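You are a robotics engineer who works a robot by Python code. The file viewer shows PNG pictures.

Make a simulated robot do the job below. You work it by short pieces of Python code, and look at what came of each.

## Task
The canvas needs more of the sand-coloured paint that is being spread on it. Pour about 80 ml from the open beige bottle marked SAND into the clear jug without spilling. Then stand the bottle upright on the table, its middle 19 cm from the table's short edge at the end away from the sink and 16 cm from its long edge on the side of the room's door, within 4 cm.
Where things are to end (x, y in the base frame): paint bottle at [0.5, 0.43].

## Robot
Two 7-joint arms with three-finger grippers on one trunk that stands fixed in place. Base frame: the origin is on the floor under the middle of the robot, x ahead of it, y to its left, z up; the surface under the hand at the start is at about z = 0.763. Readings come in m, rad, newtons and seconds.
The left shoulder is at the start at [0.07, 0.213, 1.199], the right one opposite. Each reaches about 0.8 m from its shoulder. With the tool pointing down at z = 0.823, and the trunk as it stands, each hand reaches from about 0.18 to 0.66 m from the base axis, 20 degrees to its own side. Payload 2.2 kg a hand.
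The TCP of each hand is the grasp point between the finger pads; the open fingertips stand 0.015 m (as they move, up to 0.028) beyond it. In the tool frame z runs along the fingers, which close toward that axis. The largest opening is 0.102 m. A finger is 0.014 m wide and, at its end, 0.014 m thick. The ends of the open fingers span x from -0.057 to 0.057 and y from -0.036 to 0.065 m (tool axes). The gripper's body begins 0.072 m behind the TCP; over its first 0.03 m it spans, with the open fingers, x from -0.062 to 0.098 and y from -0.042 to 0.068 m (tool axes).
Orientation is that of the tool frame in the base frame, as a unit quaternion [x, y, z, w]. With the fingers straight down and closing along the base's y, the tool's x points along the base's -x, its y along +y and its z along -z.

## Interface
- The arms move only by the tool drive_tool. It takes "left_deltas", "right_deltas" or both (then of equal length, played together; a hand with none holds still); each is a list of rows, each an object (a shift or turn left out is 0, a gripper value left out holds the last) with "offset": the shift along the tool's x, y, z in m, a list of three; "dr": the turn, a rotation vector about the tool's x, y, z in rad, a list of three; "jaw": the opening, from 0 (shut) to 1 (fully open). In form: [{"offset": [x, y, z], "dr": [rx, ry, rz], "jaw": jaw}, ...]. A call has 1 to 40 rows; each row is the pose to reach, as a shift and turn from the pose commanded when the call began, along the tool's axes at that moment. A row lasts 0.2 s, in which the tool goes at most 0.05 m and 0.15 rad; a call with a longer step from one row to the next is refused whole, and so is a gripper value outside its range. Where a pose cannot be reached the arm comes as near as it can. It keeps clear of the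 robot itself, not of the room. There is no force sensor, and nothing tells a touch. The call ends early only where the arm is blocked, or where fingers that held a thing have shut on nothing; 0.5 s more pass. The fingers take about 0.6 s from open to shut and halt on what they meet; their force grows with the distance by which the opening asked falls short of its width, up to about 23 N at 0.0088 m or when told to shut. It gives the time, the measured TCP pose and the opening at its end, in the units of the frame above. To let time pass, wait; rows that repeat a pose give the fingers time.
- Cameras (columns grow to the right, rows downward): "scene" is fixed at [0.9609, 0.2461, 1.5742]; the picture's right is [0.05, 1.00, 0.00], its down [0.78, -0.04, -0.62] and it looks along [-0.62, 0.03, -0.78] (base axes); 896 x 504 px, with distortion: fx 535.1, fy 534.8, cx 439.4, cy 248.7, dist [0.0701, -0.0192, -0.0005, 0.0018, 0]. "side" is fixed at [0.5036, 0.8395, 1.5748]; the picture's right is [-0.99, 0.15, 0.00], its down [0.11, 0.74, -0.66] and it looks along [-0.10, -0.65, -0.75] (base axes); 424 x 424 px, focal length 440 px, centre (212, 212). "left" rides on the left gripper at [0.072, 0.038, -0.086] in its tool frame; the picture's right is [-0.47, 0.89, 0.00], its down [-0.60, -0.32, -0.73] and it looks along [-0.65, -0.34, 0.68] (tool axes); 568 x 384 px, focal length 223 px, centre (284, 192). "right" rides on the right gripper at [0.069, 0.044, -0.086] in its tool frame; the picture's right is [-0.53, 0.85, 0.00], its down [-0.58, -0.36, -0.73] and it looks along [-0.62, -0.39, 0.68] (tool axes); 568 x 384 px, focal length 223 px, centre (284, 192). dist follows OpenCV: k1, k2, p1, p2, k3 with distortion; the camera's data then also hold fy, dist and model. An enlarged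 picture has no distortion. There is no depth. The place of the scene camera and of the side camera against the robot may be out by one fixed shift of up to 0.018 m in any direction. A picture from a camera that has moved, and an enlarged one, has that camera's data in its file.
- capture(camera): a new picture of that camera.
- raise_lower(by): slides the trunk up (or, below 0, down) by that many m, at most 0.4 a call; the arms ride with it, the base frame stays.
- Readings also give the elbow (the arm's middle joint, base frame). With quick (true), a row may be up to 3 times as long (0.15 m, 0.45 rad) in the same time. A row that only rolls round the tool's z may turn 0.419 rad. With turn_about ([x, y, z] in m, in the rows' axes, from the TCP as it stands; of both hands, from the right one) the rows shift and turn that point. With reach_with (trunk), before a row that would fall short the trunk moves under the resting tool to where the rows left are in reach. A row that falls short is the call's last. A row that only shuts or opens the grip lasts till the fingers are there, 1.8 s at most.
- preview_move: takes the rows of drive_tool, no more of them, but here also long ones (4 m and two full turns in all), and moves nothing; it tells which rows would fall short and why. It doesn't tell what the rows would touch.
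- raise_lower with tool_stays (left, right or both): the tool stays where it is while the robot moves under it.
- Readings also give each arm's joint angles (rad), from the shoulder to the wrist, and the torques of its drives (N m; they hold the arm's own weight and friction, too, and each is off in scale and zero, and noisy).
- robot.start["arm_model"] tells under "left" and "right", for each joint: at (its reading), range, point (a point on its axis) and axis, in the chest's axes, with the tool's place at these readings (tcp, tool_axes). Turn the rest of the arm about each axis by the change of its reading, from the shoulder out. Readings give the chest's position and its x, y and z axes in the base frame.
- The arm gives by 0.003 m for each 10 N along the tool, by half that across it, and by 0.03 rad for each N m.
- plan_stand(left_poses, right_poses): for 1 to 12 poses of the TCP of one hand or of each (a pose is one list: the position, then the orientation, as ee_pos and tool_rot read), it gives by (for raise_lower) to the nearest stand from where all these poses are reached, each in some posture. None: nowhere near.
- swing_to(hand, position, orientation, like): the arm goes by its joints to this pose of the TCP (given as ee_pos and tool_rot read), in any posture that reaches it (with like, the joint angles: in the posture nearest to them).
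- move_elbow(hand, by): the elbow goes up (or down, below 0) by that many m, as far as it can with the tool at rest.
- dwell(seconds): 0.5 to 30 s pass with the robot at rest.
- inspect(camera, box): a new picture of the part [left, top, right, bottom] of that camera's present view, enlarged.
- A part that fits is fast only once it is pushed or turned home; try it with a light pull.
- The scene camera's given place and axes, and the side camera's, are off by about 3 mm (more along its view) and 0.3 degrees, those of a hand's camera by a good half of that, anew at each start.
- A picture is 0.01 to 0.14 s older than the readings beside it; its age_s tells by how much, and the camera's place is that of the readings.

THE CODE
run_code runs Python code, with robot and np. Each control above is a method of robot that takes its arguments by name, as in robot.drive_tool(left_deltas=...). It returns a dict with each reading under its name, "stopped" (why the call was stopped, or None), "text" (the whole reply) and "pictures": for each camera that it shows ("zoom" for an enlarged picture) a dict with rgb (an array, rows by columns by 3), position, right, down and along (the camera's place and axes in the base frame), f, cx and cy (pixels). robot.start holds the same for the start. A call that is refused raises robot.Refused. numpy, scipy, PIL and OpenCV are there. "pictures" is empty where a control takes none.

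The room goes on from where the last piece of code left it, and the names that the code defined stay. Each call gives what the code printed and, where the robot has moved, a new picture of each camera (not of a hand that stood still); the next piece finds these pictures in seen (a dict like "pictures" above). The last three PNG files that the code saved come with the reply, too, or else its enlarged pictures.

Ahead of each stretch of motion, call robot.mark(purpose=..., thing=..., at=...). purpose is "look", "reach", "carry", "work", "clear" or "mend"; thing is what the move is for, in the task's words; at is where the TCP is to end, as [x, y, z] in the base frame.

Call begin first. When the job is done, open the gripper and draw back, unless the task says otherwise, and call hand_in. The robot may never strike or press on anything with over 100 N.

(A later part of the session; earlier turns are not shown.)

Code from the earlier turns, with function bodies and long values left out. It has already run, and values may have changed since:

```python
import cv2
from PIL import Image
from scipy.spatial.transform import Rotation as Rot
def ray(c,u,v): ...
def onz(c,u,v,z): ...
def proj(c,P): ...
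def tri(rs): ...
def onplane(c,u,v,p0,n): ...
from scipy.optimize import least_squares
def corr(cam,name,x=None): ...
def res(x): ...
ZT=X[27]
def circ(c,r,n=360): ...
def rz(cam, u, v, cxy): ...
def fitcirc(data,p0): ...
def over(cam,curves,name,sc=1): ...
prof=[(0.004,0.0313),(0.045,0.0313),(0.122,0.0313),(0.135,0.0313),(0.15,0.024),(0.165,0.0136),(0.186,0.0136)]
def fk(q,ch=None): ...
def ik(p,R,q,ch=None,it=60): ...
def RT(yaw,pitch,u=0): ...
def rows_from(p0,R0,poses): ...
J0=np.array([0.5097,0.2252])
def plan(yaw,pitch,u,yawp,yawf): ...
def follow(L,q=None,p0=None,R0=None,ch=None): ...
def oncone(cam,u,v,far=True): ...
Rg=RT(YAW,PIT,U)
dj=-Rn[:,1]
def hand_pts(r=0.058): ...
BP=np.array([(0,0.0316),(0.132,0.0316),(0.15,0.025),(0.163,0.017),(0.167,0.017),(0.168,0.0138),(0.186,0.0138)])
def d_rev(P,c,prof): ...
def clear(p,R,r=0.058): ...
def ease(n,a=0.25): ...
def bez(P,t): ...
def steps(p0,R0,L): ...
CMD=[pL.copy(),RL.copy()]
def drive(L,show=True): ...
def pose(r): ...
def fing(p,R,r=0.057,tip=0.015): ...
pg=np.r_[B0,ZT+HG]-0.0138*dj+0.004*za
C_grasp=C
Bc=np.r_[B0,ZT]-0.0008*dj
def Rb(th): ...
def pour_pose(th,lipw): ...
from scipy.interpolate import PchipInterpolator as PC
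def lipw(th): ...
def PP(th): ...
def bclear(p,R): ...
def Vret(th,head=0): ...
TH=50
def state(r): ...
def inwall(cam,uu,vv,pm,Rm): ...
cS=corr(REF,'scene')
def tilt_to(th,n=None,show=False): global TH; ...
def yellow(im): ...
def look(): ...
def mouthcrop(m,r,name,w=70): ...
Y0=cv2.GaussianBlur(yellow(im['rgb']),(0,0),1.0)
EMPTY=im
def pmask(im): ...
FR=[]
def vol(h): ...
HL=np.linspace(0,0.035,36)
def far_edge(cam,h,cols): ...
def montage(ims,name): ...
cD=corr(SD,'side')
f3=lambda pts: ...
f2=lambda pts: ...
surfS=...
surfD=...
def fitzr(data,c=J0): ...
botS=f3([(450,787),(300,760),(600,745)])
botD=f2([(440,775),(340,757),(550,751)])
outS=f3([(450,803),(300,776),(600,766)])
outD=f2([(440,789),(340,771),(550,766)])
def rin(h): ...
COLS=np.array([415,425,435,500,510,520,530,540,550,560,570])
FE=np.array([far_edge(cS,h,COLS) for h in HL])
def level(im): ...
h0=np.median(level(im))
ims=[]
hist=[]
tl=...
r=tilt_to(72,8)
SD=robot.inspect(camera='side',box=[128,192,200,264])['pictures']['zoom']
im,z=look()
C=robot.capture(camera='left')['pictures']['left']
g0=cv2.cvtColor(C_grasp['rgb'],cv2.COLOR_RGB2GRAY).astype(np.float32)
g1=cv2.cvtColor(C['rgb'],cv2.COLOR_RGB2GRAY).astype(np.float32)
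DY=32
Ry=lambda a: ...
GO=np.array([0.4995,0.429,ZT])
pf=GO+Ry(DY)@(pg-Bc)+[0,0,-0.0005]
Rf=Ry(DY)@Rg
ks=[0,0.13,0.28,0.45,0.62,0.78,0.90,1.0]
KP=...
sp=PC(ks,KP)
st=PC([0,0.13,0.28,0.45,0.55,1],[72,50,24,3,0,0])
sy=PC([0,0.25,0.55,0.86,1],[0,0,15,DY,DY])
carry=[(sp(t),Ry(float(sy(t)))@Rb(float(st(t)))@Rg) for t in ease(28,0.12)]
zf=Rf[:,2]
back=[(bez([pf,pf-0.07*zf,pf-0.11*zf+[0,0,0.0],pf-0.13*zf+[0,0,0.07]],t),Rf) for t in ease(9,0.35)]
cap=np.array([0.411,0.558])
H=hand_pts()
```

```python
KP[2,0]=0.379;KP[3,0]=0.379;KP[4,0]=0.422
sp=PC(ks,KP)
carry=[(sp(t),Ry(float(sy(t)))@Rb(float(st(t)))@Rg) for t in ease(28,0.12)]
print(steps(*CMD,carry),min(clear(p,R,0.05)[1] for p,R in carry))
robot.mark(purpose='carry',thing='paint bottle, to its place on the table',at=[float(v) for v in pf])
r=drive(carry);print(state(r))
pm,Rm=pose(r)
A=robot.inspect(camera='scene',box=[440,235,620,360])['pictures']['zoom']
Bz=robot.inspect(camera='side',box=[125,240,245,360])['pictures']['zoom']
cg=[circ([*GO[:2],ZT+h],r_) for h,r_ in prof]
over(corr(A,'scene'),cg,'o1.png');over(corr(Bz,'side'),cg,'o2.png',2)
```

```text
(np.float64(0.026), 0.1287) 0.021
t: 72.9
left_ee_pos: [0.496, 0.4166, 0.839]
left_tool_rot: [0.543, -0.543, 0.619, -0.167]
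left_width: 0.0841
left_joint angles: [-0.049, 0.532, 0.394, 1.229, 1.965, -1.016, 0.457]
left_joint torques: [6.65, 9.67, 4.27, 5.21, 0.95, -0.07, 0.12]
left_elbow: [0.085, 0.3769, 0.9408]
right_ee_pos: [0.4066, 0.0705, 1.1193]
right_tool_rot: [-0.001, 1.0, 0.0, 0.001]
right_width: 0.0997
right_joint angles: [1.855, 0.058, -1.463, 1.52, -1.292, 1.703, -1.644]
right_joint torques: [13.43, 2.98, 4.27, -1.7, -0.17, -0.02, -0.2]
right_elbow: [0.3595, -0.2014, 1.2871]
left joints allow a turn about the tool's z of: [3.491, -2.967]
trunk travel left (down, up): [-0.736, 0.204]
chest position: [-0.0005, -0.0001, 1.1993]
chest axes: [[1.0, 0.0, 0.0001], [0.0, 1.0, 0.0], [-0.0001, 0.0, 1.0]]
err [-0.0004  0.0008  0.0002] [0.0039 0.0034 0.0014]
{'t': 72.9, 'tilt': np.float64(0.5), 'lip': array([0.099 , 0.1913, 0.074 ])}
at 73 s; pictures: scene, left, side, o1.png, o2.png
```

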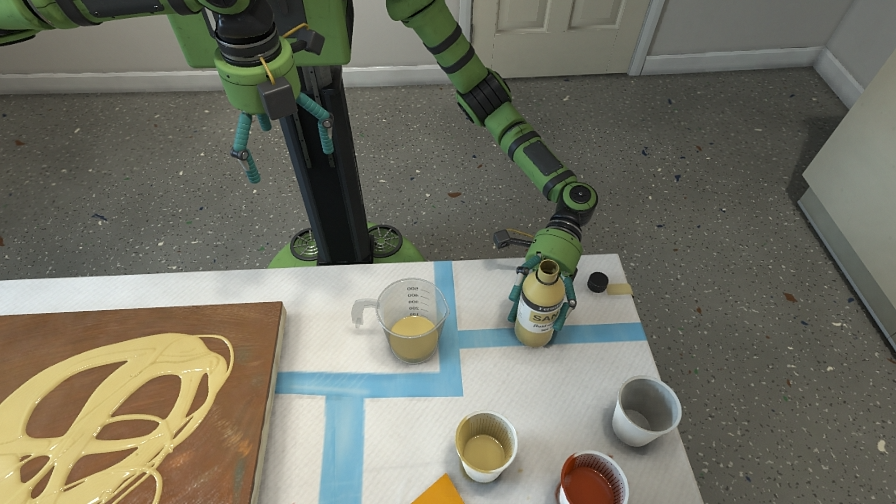

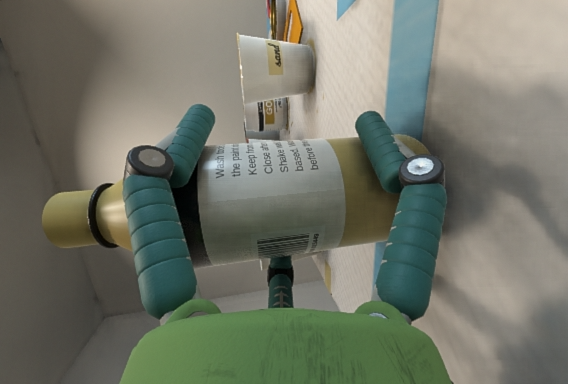

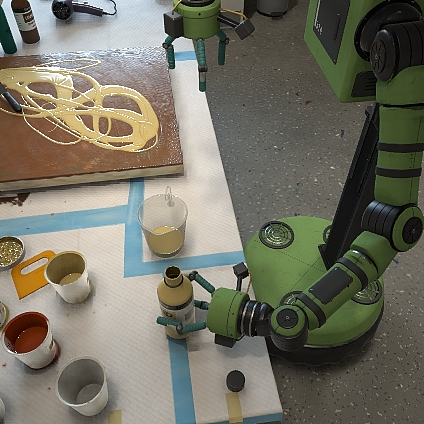

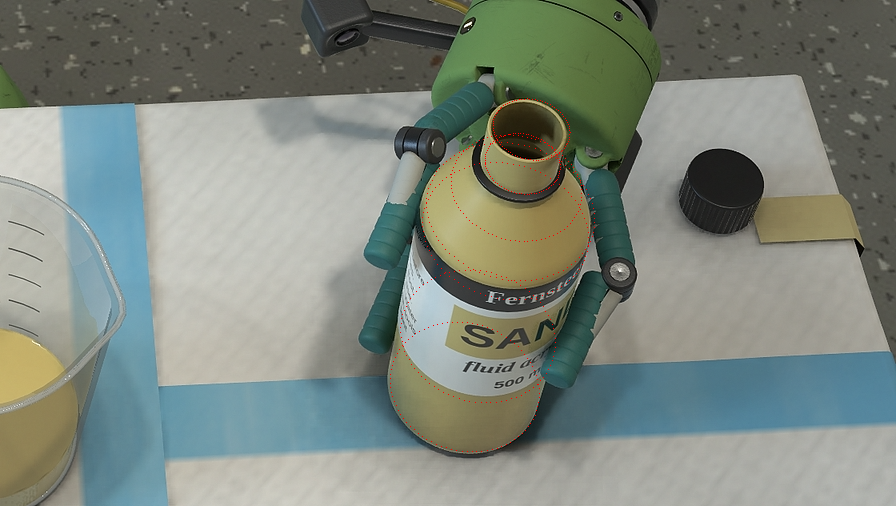

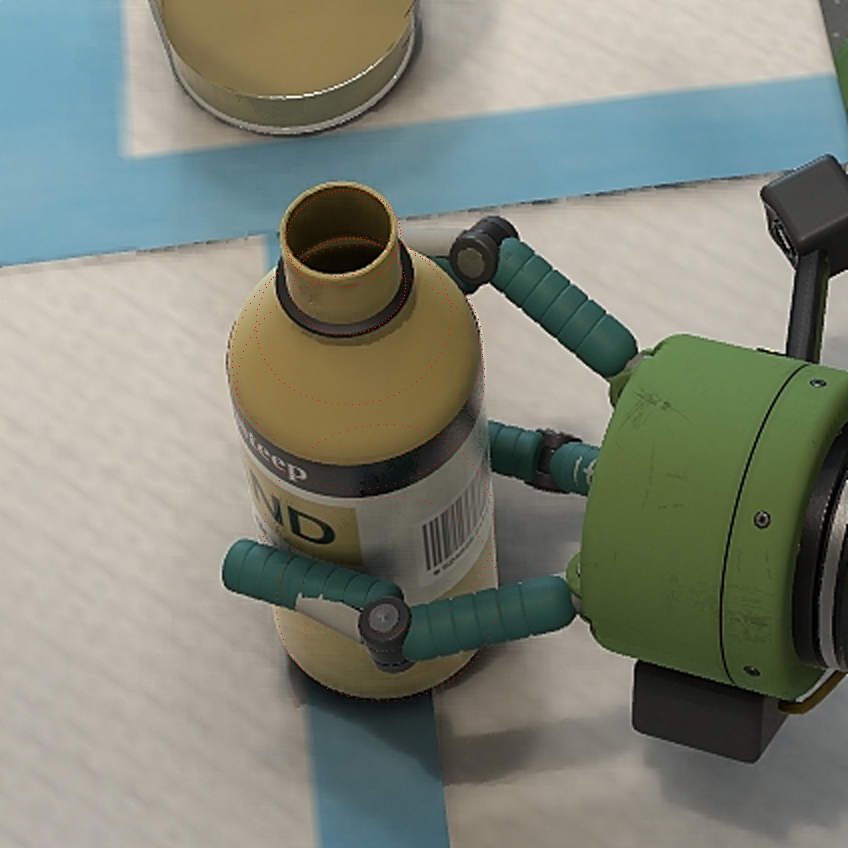

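```python
df=Ry(DY)@dj;p1=pf-0.001*df
back=[(pf,Rf,1.0)]+[(bez([p1,p1-0.07*zf,p1-0.11*zf,p1-0.135*zf+[0,0,0.07]],t),Rf) for t in ease(9,0.35)]
robot.mark(purpose='clear',thing='paint bottle',at=[float(v) for v in back[-1][0]])
r=drive(back)
A=robot.inspect(camera='scene',box=[320,215,640,400])['pictures']['zoom']
Bz=robot.inspect(camera='side',box=[100,165,290,355])['pictures']['zoom']
im,z=look();print('jug ml',vol(np.median(level(im))))
Image.fromarray(A['rgb']).save('o1.png');over(corr(Bz,'side'),[cg[0],cg[-1],circ([*J0,0.878],0.0525)],'o2.png',2);Image.fromarray(im['rgb']).save('o3.png')
```

```text
t: 75.7
left_ee_pos: [0.3804, 0.4826, 0.9319]
left_tool_rot: [0.542, -0.542, 0.621, -0.166]
left_width: 0.0993
left_joint angles: [-0.482, 0.639, 0.771, 1.539, 2.154, -1.147, 0.62]
left_joint torques: [1.52, 11.44, 5.79, 4.68, 1.18, 0.23, 0.07]
left_elbow: [-0.0184, 0.407, 0.9864]
right_ee_pos: [0.4067, 0.0706, 1.1193]
right_tool_rot: [-0.001, 1.0, 0.0, 0.001]
right_width: 0.0997
right_joint angles: [1.857, 0.056, -1.463, 1.52, -1.292, 1.705, -1.644]
right_joint torques: [13.21, 3.0, 4.14, -1.59, -0.21, -0.07, -0.14]
right_elbow: [0.3595, -0.2014, 1.2871]
left joints allow a turn about the tool's z of: [3.665, -2.793]
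trunk travel left (down, up): [-0.736, 0.204]
chest position: [-0.0004, -0.0001, 1.1989]
chest axes: [[1.0, 0.0, 0.0], [0.0, 1.0, 0.0], [0.0, 0.0, 1.0]]
err [-0.0004  0.0012 -0.0004] [-0.0002  0.0008 -0.0005]
jug ml 81.78267006566763
at 76 s; pictures: scene, left, side, o1.png, o2.png, o3.png
```

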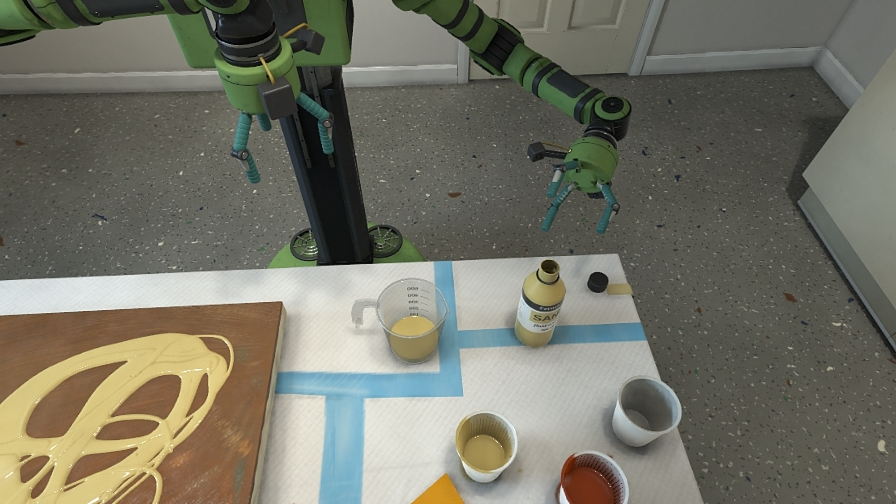

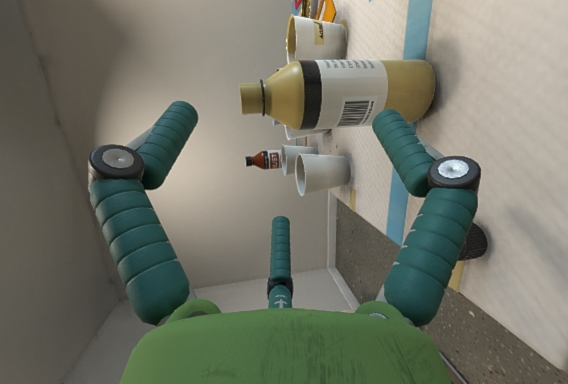

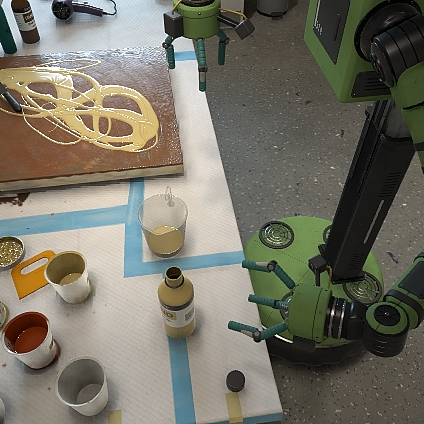

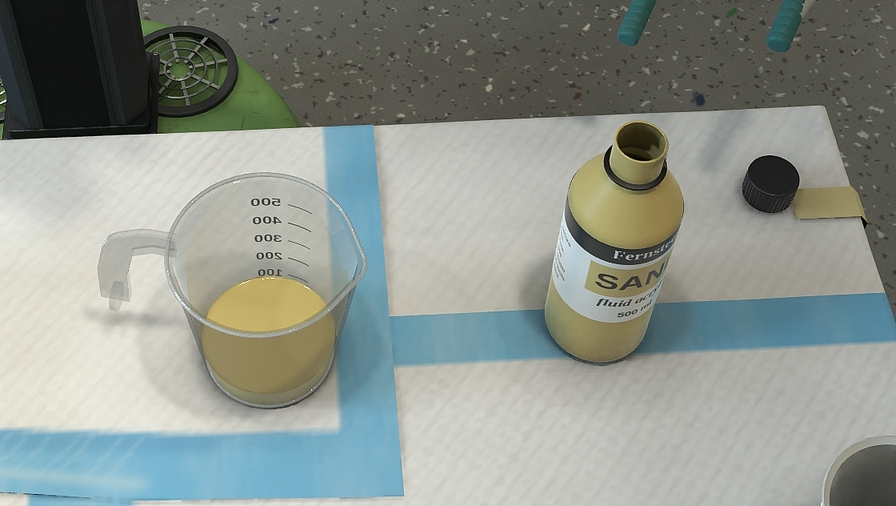

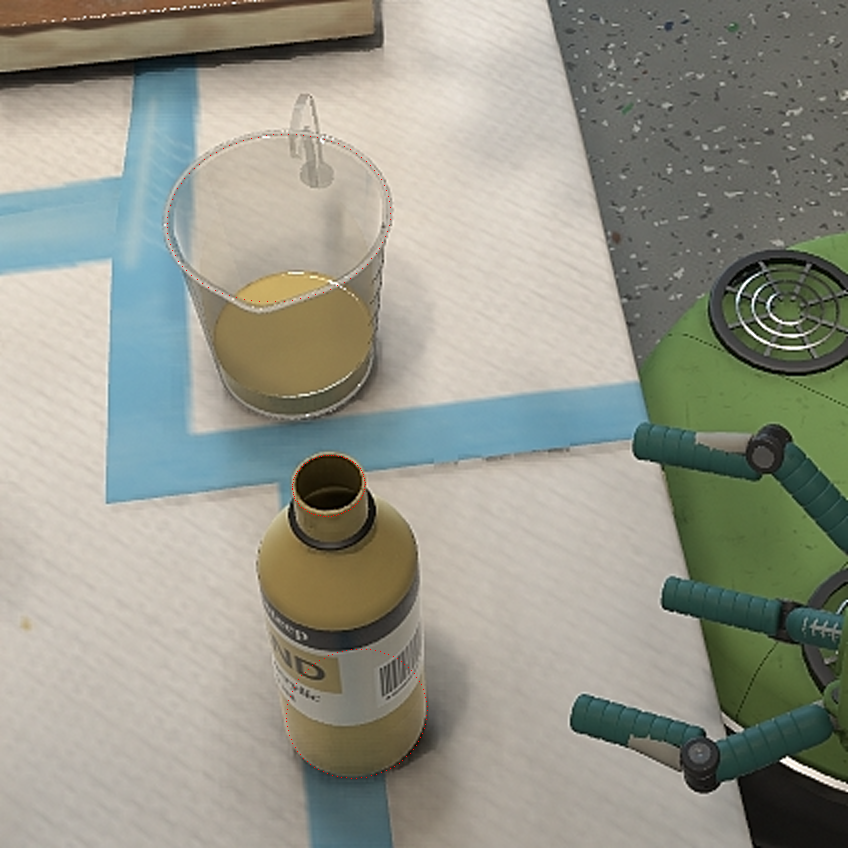

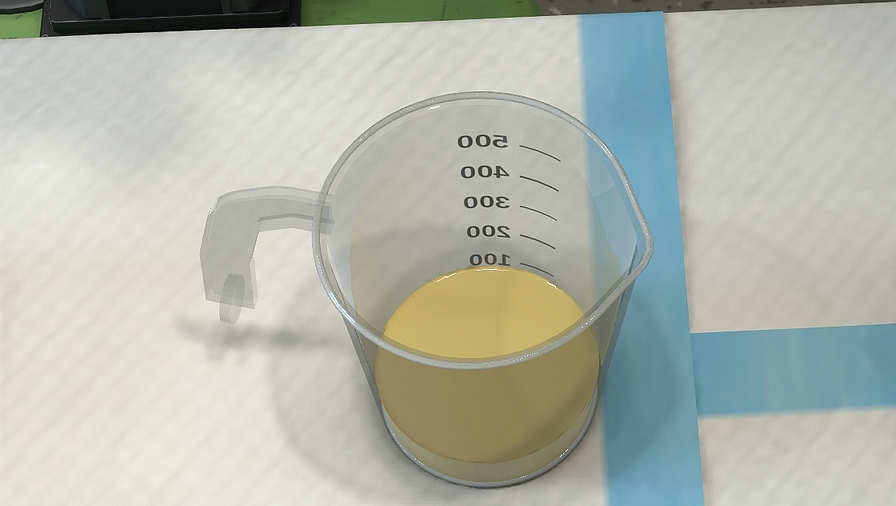

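Request:
hand_in()

```text
Handed in.
```

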